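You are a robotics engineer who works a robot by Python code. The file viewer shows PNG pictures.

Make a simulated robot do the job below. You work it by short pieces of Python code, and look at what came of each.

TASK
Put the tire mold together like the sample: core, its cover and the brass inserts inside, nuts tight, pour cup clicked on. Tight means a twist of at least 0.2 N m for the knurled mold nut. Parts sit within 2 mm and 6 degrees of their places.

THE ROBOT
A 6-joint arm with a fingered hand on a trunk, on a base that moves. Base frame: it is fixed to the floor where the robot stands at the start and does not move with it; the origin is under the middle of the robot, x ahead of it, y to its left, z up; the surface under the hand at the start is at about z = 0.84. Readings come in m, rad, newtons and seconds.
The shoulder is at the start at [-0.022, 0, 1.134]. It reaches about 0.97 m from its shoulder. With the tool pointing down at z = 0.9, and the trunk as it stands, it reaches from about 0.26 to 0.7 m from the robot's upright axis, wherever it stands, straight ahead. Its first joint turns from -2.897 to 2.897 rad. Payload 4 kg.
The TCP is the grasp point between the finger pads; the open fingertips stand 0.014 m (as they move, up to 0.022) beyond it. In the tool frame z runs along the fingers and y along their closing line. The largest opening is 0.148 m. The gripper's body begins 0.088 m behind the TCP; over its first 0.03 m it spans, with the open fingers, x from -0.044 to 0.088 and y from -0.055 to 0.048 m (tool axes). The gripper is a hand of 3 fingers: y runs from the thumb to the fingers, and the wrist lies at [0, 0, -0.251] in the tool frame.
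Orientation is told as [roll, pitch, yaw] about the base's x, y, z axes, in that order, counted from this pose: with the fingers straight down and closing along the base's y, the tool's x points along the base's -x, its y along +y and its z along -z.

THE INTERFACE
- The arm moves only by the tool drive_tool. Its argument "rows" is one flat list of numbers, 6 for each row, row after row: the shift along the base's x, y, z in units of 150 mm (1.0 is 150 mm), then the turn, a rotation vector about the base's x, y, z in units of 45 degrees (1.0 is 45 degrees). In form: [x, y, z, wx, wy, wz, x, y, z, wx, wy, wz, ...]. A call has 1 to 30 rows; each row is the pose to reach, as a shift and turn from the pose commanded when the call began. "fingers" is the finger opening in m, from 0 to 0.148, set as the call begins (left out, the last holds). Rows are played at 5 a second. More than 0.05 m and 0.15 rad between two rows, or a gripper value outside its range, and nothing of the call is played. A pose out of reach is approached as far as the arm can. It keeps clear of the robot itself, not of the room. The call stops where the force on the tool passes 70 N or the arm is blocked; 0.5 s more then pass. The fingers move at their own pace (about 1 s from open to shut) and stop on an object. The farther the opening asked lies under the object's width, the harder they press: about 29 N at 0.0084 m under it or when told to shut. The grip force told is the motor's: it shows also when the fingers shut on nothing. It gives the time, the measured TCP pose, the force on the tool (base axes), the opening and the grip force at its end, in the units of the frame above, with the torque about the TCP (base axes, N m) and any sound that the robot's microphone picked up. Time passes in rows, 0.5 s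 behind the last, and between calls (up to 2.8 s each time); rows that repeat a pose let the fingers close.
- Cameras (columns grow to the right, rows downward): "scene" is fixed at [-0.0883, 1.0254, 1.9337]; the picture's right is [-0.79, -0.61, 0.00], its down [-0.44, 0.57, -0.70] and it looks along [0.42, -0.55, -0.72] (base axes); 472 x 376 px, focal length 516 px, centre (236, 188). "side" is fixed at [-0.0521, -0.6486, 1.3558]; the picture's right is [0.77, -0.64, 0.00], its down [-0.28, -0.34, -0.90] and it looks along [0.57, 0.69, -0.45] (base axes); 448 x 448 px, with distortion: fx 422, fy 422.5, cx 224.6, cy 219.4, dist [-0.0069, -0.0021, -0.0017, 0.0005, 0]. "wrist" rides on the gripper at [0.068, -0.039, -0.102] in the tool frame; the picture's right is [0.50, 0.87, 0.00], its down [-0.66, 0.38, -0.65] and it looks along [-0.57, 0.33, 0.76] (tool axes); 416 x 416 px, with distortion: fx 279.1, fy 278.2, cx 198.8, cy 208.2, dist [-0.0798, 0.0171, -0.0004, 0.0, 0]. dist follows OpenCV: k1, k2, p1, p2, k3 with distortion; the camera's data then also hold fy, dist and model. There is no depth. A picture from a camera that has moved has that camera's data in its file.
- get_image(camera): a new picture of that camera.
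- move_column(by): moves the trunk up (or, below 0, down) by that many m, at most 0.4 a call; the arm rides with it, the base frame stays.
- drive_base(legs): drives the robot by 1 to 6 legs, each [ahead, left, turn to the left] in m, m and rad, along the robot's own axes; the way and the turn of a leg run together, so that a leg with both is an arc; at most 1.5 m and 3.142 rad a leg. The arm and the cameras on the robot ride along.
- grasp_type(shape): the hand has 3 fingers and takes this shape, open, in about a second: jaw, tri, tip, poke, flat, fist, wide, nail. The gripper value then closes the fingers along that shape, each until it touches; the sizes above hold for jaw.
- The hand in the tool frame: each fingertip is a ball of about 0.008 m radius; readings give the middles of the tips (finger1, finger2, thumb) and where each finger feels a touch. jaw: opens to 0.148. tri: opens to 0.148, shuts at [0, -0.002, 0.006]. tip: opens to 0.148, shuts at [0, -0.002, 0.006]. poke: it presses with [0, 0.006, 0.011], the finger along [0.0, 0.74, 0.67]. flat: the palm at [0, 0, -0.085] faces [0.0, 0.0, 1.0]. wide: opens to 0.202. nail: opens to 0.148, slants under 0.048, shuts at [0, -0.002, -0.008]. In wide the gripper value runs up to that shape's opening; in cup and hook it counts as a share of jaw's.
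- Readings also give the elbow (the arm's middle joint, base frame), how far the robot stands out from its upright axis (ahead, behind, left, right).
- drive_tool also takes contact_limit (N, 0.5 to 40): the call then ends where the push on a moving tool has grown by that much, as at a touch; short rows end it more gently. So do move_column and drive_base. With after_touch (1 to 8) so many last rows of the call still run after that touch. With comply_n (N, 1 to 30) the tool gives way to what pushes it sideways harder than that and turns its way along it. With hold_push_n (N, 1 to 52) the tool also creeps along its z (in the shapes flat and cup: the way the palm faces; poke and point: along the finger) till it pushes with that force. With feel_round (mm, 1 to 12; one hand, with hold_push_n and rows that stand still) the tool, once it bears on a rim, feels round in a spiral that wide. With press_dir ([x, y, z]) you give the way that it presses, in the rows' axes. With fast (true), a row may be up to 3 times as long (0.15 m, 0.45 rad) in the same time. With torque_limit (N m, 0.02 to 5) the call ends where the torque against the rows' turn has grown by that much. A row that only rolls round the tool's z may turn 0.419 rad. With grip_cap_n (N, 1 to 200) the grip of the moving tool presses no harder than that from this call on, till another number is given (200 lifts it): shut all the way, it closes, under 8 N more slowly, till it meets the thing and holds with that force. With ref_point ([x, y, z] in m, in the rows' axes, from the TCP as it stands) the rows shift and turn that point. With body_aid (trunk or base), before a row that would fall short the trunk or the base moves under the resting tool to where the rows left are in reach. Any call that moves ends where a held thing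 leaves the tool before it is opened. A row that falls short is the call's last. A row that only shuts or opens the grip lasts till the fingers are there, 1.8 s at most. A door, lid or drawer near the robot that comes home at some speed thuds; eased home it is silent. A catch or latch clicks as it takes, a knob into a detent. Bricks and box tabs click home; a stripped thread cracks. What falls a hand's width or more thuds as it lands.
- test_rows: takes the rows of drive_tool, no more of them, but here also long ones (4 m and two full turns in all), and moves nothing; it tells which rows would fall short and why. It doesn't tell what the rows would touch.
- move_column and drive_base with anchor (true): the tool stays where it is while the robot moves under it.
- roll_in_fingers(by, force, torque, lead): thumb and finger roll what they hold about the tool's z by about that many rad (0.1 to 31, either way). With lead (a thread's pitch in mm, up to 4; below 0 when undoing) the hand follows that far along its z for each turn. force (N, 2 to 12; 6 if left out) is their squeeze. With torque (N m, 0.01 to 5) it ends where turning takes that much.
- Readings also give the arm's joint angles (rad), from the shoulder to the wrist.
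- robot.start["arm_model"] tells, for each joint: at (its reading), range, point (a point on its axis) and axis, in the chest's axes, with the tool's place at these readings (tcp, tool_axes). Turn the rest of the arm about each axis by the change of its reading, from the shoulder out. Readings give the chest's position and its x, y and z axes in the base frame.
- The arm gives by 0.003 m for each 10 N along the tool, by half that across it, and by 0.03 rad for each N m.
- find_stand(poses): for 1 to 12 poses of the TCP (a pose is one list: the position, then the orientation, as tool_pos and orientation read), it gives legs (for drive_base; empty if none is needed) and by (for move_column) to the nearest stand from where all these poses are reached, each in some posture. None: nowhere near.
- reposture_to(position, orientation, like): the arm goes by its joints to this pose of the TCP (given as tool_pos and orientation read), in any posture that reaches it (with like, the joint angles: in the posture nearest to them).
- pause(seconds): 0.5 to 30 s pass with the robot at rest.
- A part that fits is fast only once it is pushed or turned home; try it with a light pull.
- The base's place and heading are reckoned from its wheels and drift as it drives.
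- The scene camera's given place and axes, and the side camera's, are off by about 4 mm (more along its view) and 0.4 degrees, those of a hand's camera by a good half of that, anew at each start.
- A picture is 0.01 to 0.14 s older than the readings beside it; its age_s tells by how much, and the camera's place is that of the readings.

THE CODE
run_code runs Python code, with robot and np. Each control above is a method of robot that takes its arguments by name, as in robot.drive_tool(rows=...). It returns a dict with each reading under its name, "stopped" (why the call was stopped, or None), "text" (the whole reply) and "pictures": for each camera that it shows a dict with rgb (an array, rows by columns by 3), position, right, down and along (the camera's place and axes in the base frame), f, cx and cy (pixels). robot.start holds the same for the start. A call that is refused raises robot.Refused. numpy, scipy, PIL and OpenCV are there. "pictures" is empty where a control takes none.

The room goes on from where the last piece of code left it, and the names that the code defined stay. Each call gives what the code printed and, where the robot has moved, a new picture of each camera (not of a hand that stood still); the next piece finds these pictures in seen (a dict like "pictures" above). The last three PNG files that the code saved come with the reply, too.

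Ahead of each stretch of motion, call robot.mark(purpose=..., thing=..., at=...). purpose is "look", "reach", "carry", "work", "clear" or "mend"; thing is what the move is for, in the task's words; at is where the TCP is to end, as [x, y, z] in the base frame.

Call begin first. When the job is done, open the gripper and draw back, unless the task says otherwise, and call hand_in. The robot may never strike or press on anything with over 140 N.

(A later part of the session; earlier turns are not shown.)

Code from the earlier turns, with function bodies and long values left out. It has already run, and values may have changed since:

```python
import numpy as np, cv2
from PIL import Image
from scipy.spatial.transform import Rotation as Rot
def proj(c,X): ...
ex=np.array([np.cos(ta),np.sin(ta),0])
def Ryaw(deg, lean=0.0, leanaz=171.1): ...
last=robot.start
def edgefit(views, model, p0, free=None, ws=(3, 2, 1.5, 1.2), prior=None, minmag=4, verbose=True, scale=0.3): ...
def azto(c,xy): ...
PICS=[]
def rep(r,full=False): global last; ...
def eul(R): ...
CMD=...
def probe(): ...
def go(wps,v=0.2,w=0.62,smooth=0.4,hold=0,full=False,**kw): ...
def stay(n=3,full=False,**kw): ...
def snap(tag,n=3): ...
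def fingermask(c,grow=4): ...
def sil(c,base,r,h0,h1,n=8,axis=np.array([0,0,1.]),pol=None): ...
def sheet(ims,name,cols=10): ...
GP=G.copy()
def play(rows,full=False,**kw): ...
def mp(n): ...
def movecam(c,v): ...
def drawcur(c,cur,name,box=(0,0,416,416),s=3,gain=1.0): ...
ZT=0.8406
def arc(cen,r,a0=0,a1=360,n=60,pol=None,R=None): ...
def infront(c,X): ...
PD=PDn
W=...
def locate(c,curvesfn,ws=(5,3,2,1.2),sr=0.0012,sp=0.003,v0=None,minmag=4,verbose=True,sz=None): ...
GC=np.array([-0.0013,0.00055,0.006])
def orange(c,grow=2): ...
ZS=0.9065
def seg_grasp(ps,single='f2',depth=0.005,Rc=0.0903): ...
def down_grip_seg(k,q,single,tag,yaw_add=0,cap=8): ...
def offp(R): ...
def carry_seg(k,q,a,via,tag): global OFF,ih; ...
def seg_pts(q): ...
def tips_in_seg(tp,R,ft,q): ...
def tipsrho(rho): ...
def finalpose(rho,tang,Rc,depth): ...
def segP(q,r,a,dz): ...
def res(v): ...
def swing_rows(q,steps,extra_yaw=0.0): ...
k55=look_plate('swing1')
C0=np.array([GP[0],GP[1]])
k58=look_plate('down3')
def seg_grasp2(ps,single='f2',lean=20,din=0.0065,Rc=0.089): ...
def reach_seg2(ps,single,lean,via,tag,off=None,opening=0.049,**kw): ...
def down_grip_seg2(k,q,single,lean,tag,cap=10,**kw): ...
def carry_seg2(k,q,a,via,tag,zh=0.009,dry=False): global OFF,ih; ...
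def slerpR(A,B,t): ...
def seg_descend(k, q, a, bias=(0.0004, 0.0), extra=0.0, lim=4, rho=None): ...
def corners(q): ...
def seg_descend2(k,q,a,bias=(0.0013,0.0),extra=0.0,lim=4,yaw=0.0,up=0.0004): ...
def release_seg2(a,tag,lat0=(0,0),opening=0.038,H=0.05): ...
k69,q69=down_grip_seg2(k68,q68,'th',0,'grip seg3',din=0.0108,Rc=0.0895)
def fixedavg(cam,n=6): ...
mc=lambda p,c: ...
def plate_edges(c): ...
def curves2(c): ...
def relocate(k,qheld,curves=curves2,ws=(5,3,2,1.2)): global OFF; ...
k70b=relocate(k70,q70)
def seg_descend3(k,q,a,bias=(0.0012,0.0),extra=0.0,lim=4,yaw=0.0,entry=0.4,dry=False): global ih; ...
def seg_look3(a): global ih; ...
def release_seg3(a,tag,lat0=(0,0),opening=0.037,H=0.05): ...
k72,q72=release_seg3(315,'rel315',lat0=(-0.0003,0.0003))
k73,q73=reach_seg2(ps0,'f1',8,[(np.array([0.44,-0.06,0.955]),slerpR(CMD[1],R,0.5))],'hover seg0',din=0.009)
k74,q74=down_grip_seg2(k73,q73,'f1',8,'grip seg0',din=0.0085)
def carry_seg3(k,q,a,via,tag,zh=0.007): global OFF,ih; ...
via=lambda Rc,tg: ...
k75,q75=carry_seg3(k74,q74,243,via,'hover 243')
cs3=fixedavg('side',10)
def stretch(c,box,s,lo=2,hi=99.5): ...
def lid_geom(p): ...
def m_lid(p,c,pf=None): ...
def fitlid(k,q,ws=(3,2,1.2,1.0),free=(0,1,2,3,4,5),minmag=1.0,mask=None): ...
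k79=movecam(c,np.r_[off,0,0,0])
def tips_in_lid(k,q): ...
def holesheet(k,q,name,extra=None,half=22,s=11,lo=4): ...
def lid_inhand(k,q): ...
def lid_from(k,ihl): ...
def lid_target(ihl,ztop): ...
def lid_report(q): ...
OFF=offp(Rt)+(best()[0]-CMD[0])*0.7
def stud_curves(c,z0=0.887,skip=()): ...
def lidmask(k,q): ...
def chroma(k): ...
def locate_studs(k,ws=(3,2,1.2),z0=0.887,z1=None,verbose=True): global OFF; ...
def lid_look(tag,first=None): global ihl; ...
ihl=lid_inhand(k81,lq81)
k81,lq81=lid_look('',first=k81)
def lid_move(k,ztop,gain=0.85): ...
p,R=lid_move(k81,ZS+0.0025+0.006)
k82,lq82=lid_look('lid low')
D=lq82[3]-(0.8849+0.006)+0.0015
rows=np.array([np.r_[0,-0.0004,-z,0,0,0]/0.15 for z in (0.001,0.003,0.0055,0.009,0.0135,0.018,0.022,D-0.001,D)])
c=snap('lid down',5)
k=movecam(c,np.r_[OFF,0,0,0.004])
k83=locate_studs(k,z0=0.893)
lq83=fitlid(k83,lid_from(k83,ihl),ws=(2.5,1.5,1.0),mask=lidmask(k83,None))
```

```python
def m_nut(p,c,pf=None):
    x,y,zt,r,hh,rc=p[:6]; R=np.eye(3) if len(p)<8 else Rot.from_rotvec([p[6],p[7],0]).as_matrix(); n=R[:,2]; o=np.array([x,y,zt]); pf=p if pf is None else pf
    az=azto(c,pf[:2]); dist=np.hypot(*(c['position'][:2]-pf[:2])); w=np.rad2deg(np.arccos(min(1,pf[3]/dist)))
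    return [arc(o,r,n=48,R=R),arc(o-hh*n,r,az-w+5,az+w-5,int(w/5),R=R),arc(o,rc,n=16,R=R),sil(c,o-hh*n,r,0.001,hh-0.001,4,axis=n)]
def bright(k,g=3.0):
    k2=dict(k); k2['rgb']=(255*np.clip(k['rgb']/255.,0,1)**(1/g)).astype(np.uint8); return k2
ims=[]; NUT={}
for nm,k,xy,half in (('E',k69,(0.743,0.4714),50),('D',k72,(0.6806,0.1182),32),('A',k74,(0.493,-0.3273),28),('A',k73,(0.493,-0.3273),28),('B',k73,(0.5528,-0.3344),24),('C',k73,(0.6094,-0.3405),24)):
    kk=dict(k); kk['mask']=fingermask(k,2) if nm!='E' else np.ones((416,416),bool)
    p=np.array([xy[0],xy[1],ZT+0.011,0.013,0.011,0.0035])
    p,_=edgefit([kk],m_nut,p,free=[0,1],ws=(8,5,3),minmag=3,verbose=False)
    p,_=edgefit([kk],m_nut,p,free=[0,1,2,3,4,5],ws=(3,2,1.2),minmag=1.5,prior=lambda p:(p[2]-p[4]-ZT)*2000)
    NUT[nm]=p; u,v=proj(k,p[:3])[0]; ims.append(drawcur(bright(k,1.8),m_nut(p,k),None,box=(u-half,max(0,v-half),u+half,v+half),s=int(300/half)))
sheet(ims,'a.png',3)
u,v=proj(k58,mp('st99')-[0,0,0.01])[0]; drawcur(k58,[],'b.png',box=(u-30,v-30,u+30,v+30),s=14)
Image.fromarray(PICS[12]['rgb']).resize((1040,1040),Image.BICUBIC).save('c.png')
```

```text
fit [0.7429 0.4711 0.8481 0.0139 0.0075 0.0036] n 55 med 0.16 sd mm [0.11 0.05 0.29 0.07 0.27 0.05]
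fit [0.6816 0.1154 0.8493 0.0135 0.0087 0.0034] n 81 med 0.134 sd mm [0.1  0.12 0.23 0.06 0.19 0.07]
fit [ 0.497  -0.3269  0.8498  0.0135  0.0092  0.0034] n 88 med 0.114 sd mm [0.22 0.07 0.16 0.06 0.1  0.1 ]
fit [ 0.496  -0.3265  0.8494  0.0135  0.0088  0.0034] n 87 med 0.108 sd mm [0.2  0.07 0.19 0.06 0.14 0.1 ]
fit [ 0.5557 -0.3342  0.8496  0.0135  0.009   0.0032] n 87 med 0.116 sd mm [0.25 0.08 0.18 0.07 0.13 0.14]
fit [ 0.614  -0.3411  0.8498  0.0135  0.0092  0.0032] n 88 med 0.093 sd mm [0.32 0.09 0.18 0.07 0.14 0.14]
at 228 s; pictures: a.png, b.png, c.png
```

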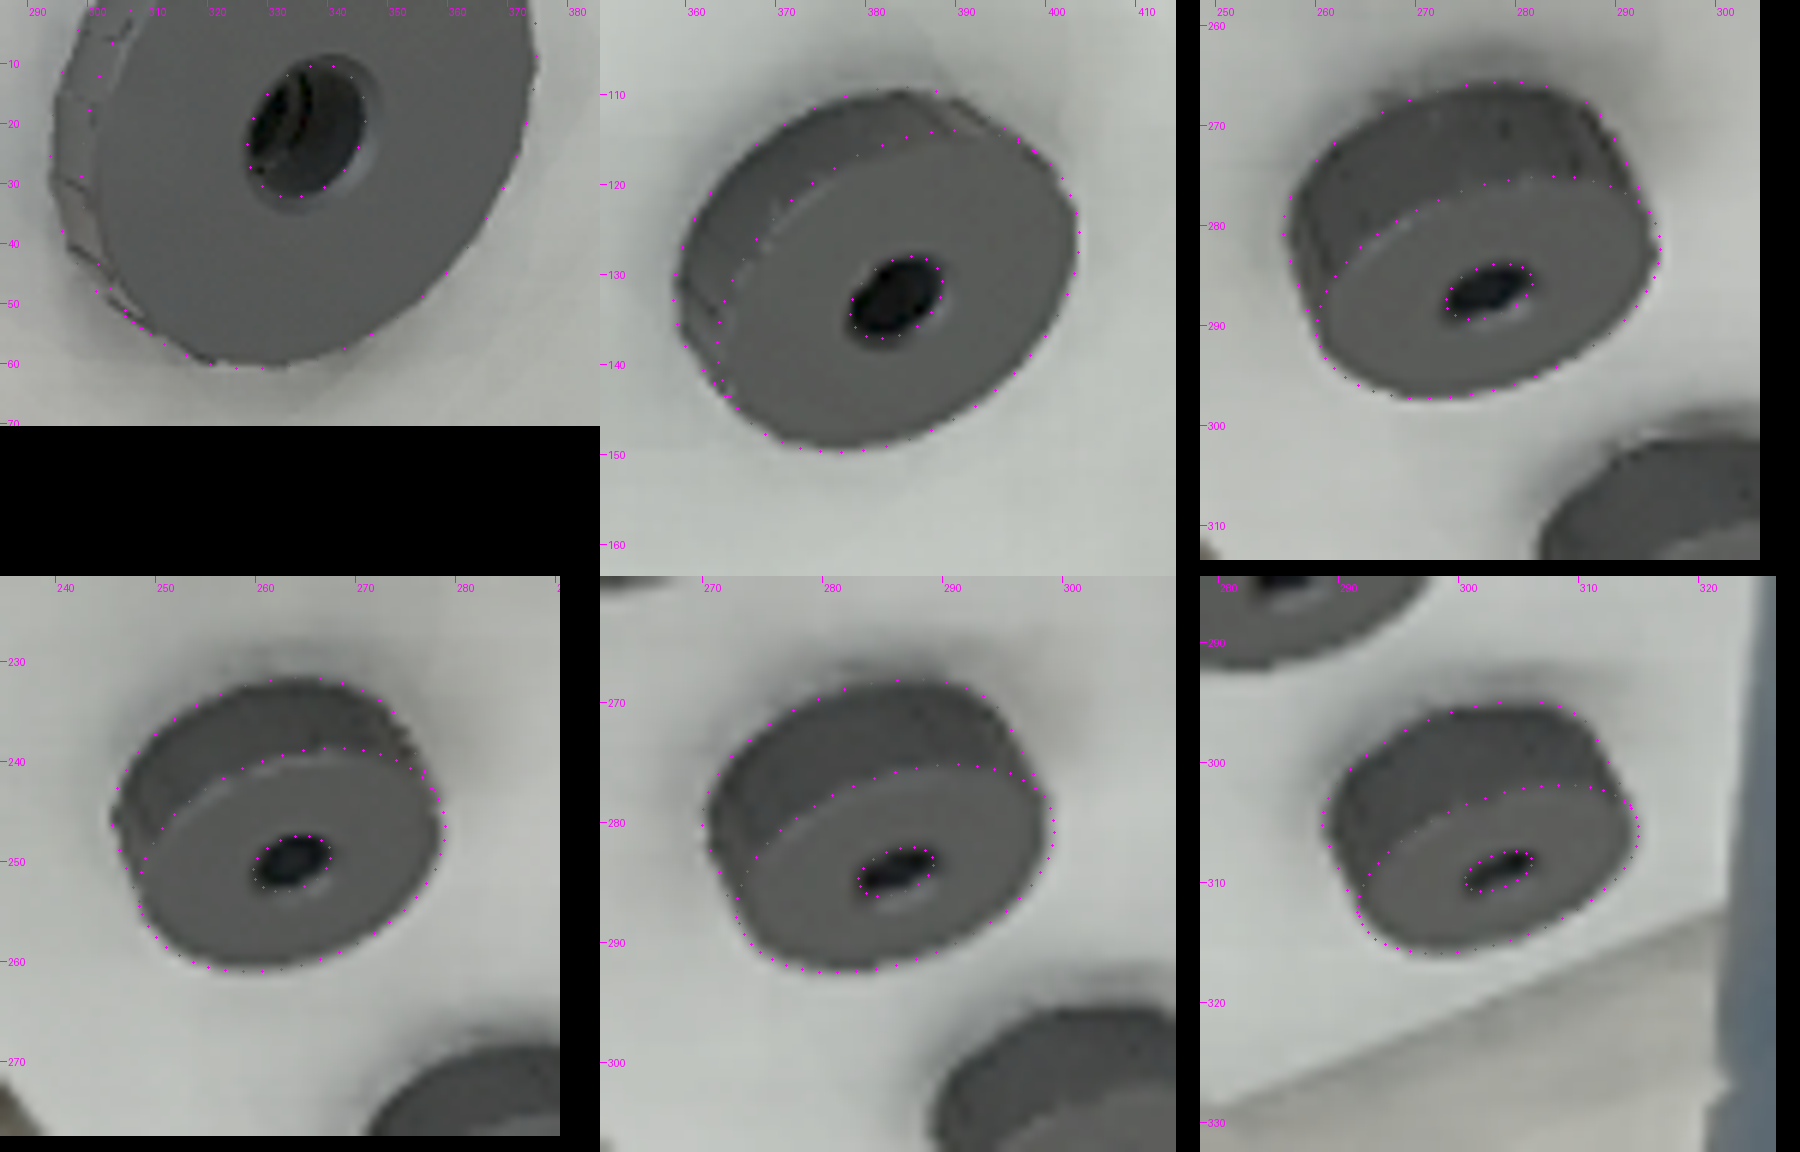

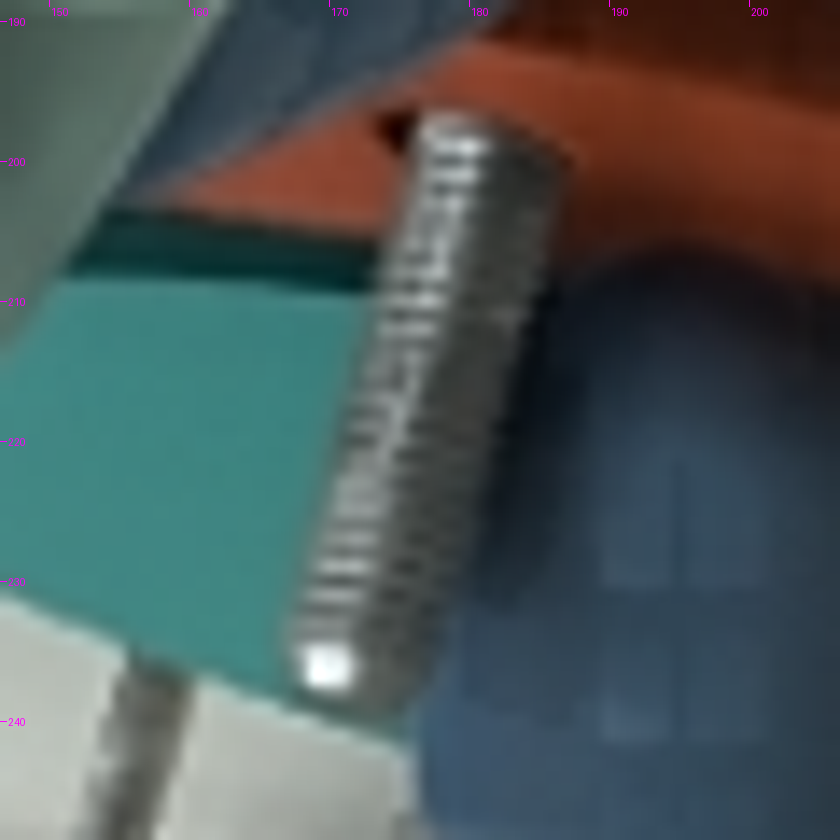

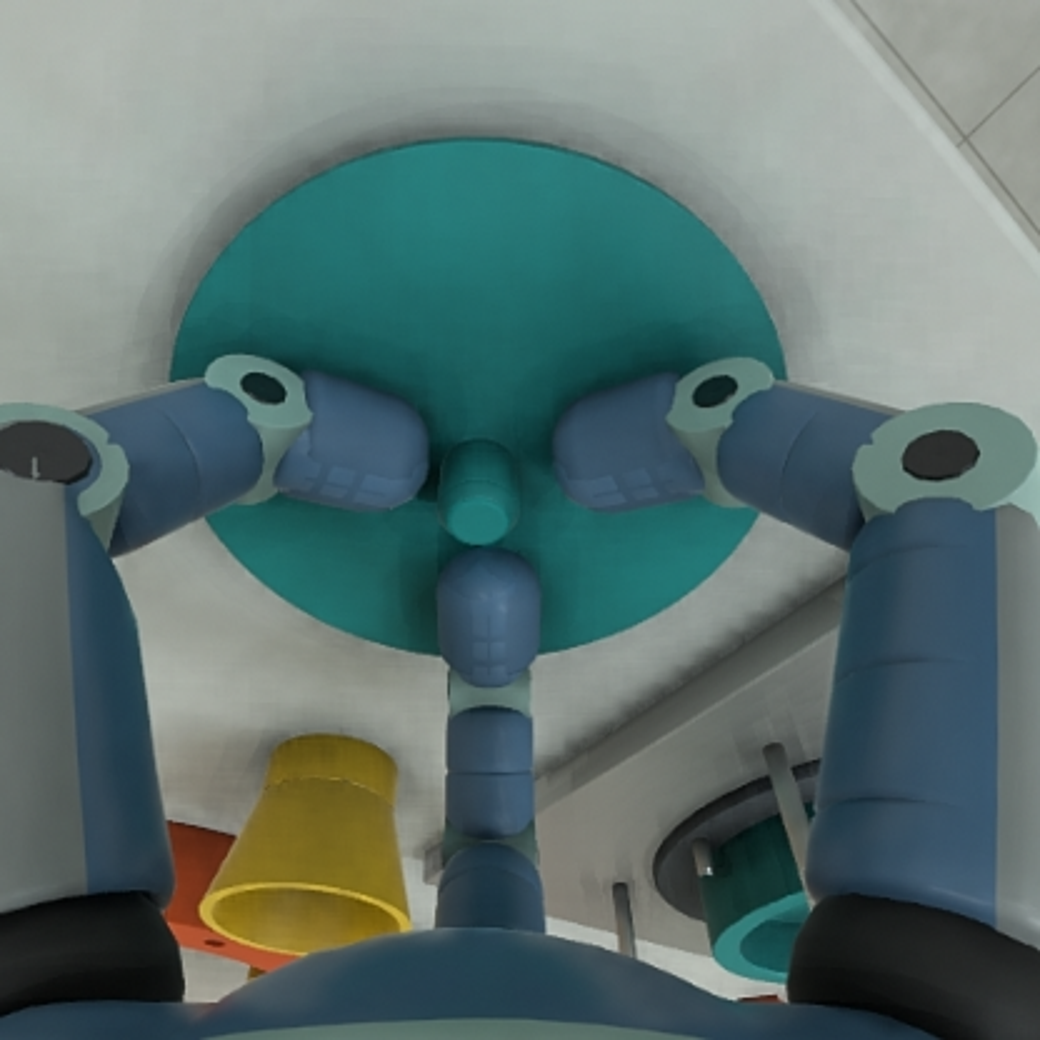

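```python
robot.mark(purpose='clear',thing='mold lid',at=list(CMD[0]+[0.01,-0.005,0.04]))
rows=np.array([[0,0,0.0012,0,0,0],[0,0,0.006,0,0,0],[0,0,0.018,0,0,0],[0.004,-0.002,0.033,0,0,0],[0.01,-0.005,0.04,0,0,0]])/0.15
play(rows,fingers=0.06)
c=snap('lid placed',4); k84=movecam(c,np.r_[OFF,0,0,0.004])
robot.mark(purpose='reach',thing='knurled mold nut',at=[0.68,0.111,0.846])
rep(robot.grasp_type(shape='nail')); print(last['fingertips'],probe()-CMD[0])
drawcur(k84,stud_curves(k84,0.893),'a.png')
```

```text
t 229.6 stop: None | pos [0.5048, 0.204, 0.9455] ori [ -0.69   1.09 -42.28] F [0.2, 0.1, -0.2] T [0.01, -0.02, 0.0] gap 0.0595 grip 0.0
    joints allow a turn about the tool's z of : [4.014, -1.92]
   cmd [0.5051 0.2041 0.9457] [ -0.42   0.8  -42.11] best-cmd mm [ 0.1 -0.3  0.3]
Traceback (most recent call last):
  File "code134", line 5, in <module>
    c=snap('lid placed',4); k84=movecam(c,np.r_[OFF,0,0,0.004])
  File "code15", line 43, in snap
    PICS.append(raw); return camat(raw,CMD[0].copy(),raw['best'][1])
                             ~~~~~^^^^^^^^^^^^^^^^^^^^^^^^^^^^^^^^^^
  File "code15", line 37, in camat
    c=half(adj(c,MOUNT if m is None else m)); c['raw']=raw; c['tp']=p; c['tR']=R; return c
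TypeError: 'int' object is not callable
at 230 s; pictures: scene, wrist, side
```

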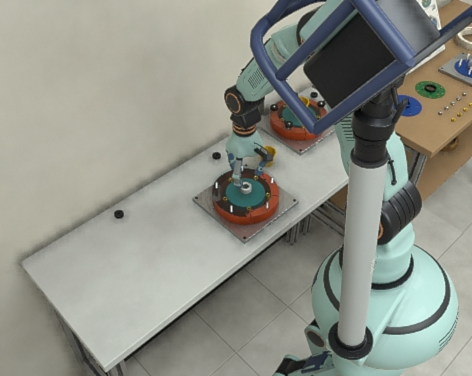

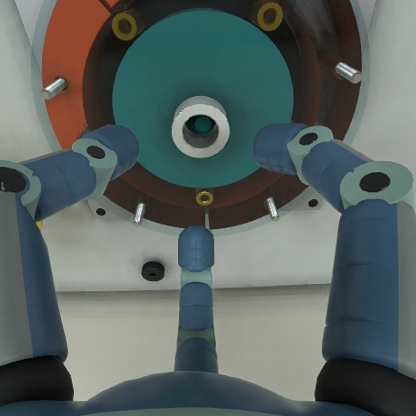

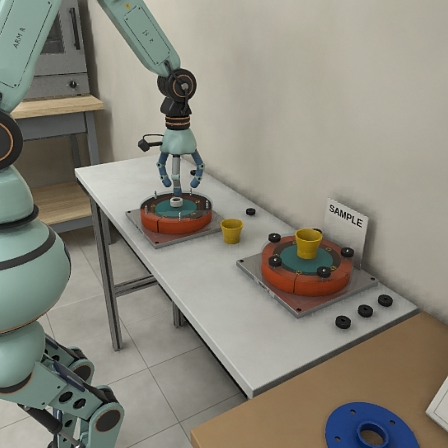

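```python
import linecache,re,ast
defs={}
for fn in sorted([f for f in linecache.cache if re.fullmatch(r'code\d+',f)],key=lambda f:int(f[4:])):
    src=''.join(linecache.getlines(fn))
    try: t=ast.parse(src)
    except Exception: continue
    for nd in t.body:
        if isinstance(nd,ast.FunctionDef): defs[nd.name]=ast.get_source_segment(src,nd)
bad=[n for n in defs if not callable(globals().get(n))]; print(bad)
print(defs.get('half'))
exec(defs['half'])
c=snap('lid placed',4); k84=movecam(c,np.r_[OFF,0,0,0.004]); drawcur(k84,stud_curves(k84,0.893),'a.png')
```

```text
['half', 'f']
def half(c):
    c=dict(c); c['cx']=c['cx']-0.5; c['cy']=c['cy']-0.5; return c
at 230 s; pictures: a.png
```

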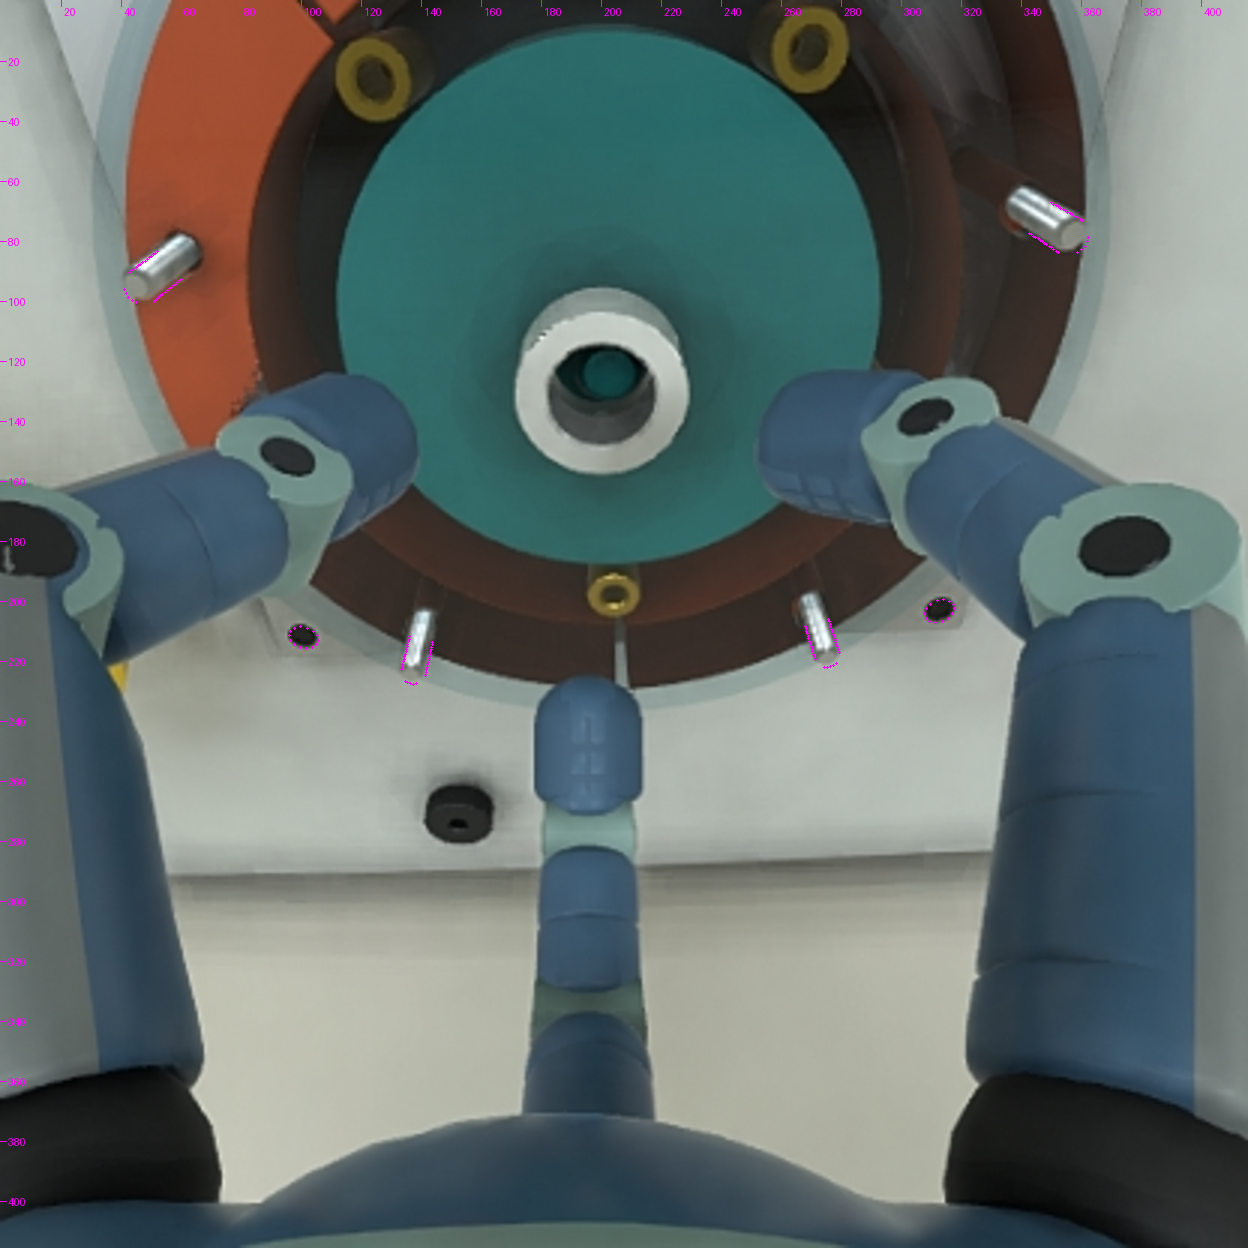

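```python
W['lid']=('cyl',GP[0],GP[1],0.097,0.885,0.891); W['collar']=('cyl',GP[0],GP[1],0.016,0.89,0.904)
GN=np.array([GC[0],GC[1],0.0])
def reach_nut(xy,yaw,via,tag,zh=0.028,opening=0.038):
    R=Ryaw(yaw); g=np.array([xy[0],xy[1],ZT+0.002])-R@GN-offp(R); tg=g+[0,0,zh]
    robot.mark(purpose='reach',thing='knurled mold nut',at=list(g))
    go(via(R)+[(tg-0.008*ex+[0,0,0.02],R),(tg,None,0.05)],fingers=opening,smooth=0.6,w=0.72); print(last['fingertips'])
    c=snap(tag); c['mask']=fingermask(c,2); k=movecam(c,np.r_[offp(R),0,0,0])
    p=np.array([xy[0],xy[1],ZT+0.0095,0.0135,0.009,0.0034])
    p,_=edgefit([k],m_nut,p,free=[0,1],ws=(10,6,3),minmag=3,verbose=False)
    p,_=edgefit([k],m_nut,p,free=[0,1,2],ws=(3,2,1.2),minmag=1.5)
    drawcur(bright(k,1.4),m_nut(p,k),'a.png'); return k,p
robot.mark(purpose='reach',thing='knurled mold nut',at=[0.68,0.111,0.843])
rep(robot.grasp_type(shape='nail')); print(last['fingertips'],probe()-CMD[0])
k85,n85=reach_nut(NUT['D'][:2],-99,lambda R:[(np.array([0.61,0.145,0.935]),slerpR(CMD[1],R,0.65))],'hover nutD')
```

```text
t 230.5 stop: None | pos [0.5045, 0.2043, 0.9451] ori [ -0.69   1.09 -42.28] F [-0.2, 0.6, -0.4] T [-0.01, 0.0, 0.01] gap 0.1399 grip 0.1
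[[0.0692, 0.0397, 0.0061], [-0.0698, 0.0408, 0.0061], [0.0001, -0.0825, 0.0066]] [-0.      0.0005 -0.0001]
t 233.4 stop: None | pos [0.6778, 0.1096, 0.8708] ori [ -0.06   0.   -99.01] F [-0.3, 0.0, 0.1] T [0.04, -0.03, 0.02] gap 0.0385 grip 0.1
    joints allow a turn about the tool's z of : [3.142, -2.793]
   cmd [0.6794 0.1113 0.8713] [  0.   0. -99.] best-cmd mm [-1.3 -1.9  0.2]
[[0.0232, 0.0149, -0.0074], [-0.0225, 0.0129, -0.0082], [-0.0002, -0.0269, -0.0075]]
fit [0.6808 0.1186 0.8495 0.0135 0.009  0.0034] n 79 med 0.18 sd mm [0.05 0.13 0.22]
at 233 s; pictures: scene, wrist, side, a.png
```

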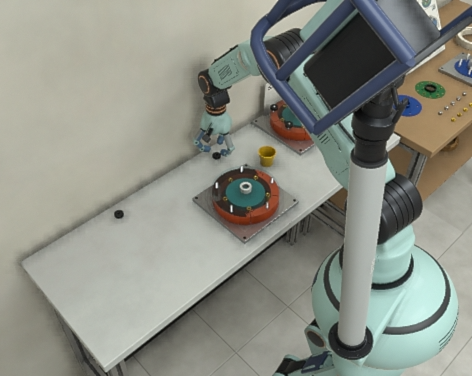

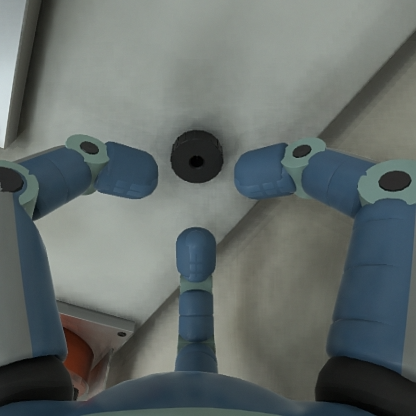

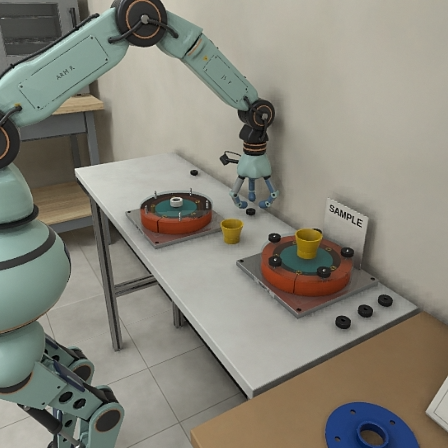

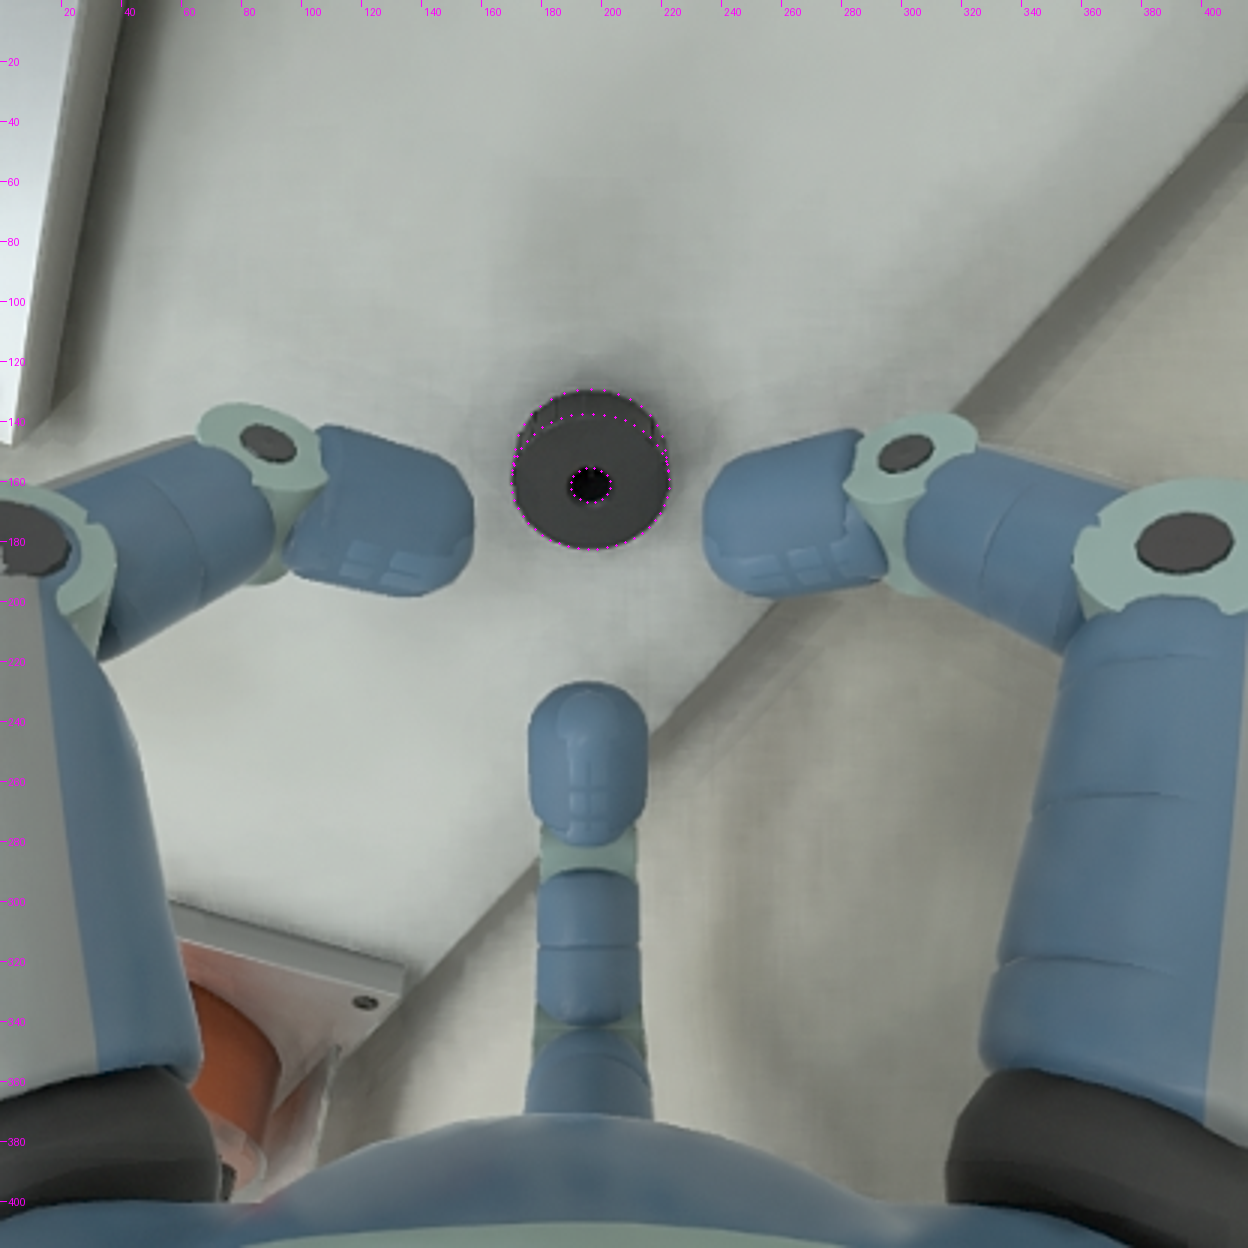

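```python
def grip_nut(k,p,tag,cap=5,gain=0.85):
    off=k['tp']-CMD[0]; ztab=p[2]-0.0095; X=np.array([p[0],p[1],ztab+0.004]); d=X-(k['tp']+k['tR']@GN); d[:2]*=gain; print('shift',np.round(d*1000,1))
    assert np.abs(d[:2]).max()<0.008
    go([(CMD[0]+[d[0],d[1],-0.011],None,0.05),(CMD[0]+d,None,0.03)],smooth=0.4)
    stay(4,hold_push_n=3); print(last['fingertips'])
    stay(5,fingers=0.0,grip_cap_n=cap,hold_push_n=3); print(last['fingertips'])
    c=snap(tag); c['mask']=fingermask(c,2); k2=movecam(c,np.r_[off,0,0,0])
    q,_=edgefit([k2],m_nut,p,free=[0,1,2],ws=(8,5,3,2,1.2),minmag=1.5)
    print('nut in tool',np.round(k2['tR'].T@(q[:3]-k2['tp'])*1000,2))
    drawcur(bright(k2,1.4),m_nut(q,k2),'a.png',box=(120,130,280,260),s=8); return k2,q
k86,n86=grip_nut(k85,n85,'grip nutD')
```

```text
shift [ -0.7   2.7 -26.6]
t 234.8 stop: None | pos [0.678, 0.1146, 0.8457] ori [ -0.06   0.   -99.01] F [0.2, -0.5, 0.2] T [-0.01, -0.02, 0.04] gap 0.0382 grip 0.0
    joints allow a turn about the tool's z of : [3.142, -2.793]
   cmd [0.6787 0.114  0.8447] [  0.   0. -99.] best-cmd mm [-0.2  0.4  1.7]
t 236.0 stop: None | pos [0.6772, 0.1141, 0.8419] ori [ -0.06   0.   -99.01] F [0.5, -0.4, 0.1] T [0.02, -0.04, 0.0] gap 0.0382 grip 0.0
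    mean force : [-0.15, 0.08, 0.02]
    joints allow a turn about the tool's z of : [3.142, -2.793]
   cmd resync [-1.4 -0.4 -3.4]
   cmd [0.6773 0.1135 0.8413] [  0.   0. -99.] best-cmd mm [0.6 0.5 0.5]
[[0.0232, 0.0149, -0.0074], [-0.0225, 0.0129, -0.0082], [-0.0002, -0.0269, -0.0075]]
t 238.8 stop: None | pos [0.6778, 0.1139, 0.8392] ori [  0.06   0.   -99.01] F [0.6, -0.4, 3.0] T [-0.01, 0.0, 0.01] gap 0.0239 grip 5.4
    mean force : [-0.04, -0.02, 3.11]
    touch : [[0.0108, 0.0073, -0.0087], [-0.0105, 0.0046, -0.0087], [0.0009, -0.0146, -0.0096]]
    joints allow a turn about the tool's z of : [3.142, -2.793]
   cmd resync [ 0.5  0.  -3.6]
   cmd [0.6779 0.1136 0.8377] [  0.   0. -99.] best-cmd mm [0.2 0.4 1.9]
[[0.0153, 0.0088, -0.009], [-0.0153, 0.0091, -0.0091], [-0.0001, -0.0205, -0.0097]]
fit [0.6798 0.1153 0.8496 0.0135 0.009  0.0034] n 48 med 0.159 sd mm [0.07 0.16 0.2 ]
nut in tool [ -3.64   0.6  -12.56]
at 239 s; pictures: scene, wrist, side, a.png
```

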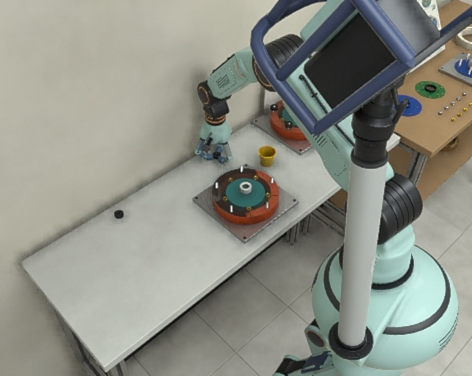

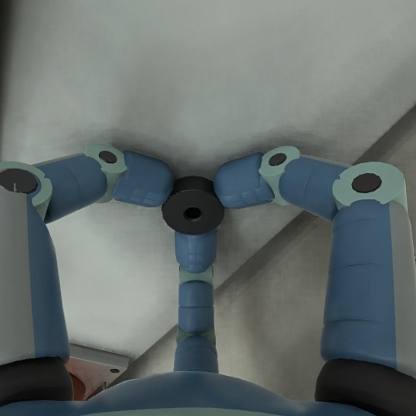

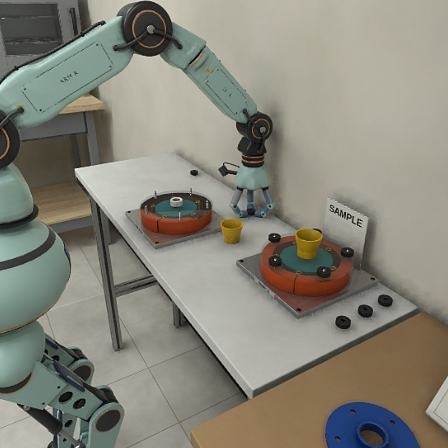

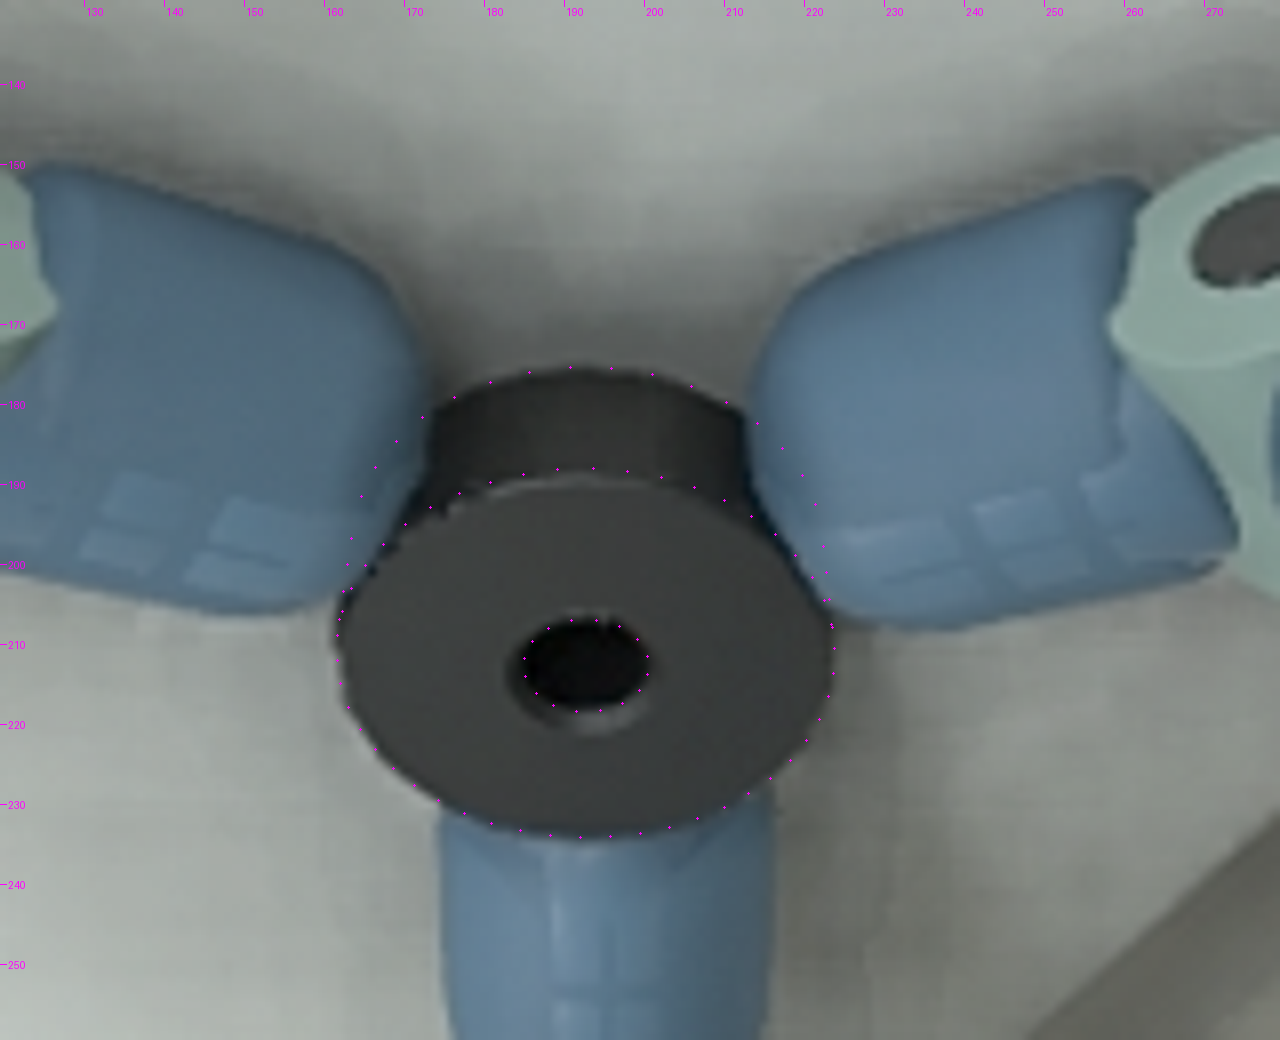

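```python
k84b=locate(dict(k84,mask=fingermask(k84,3)),lambda c:stud_curves(c,0.893),ws=(3,2,1.2))
vs=[]
for k in (k70b,k72,k81,k82,k84b):
    kk=dict(k); kk['mask']=fingermask(k,2); vs.append(kk)
p=np.array([0.6806,0.117,ZT+0.011,0.013,0.009,0.0034])
p,_=edgefit(vs,m_nut,p,ws=(4,3,2,1.2),minmag=1.5); print(p[2]-ZT)
ims=[]
for k in vs+[k83]:
    u,v=proj(k,p[:3]-[0,0,0.005])[0]; ims.append(drawcur(bright(k,1.6),m_nut(p,k),None,box=(u-25,v-25,min(416,u+25),v+25),s=12))
sheet(ims,'a.png',3)
# low views of the sample's nuts and the loose ones
ims=[drawcur(bright(k55,1.5),[],None,box=(205,290,285,335),s=11),drawcur(bright(k58,1.5),[],None,box=(200,270,280,315),s=11),drawcur(bright(k75,1.5),[],None,box=(120,330,200,375),s=11),drawcur(bright(cs3,1.5),[],None,box=(325,288,405,333),s=11),drawcur(bright(cs3,1.5),[],None,box=(260,230,340,285),s=11),drawcur(bright(k79,1.5),[],None,box=(230,325,310,370),s=11)]
sheet(ims,'b.png',2)
```

```text
locate [ 0.59  0.21  0.5  -0.    0.47 -0.48] n 135
fit [0.6782 0.1192 0.8554 0.0131 0.0087 0.0032] n 416 med 0.201 sd mm [0.07 0.05 0.08 0.03 0.1  0.05]
0.014749261091844823
at 239 s; pictures: a.png, b.png
```

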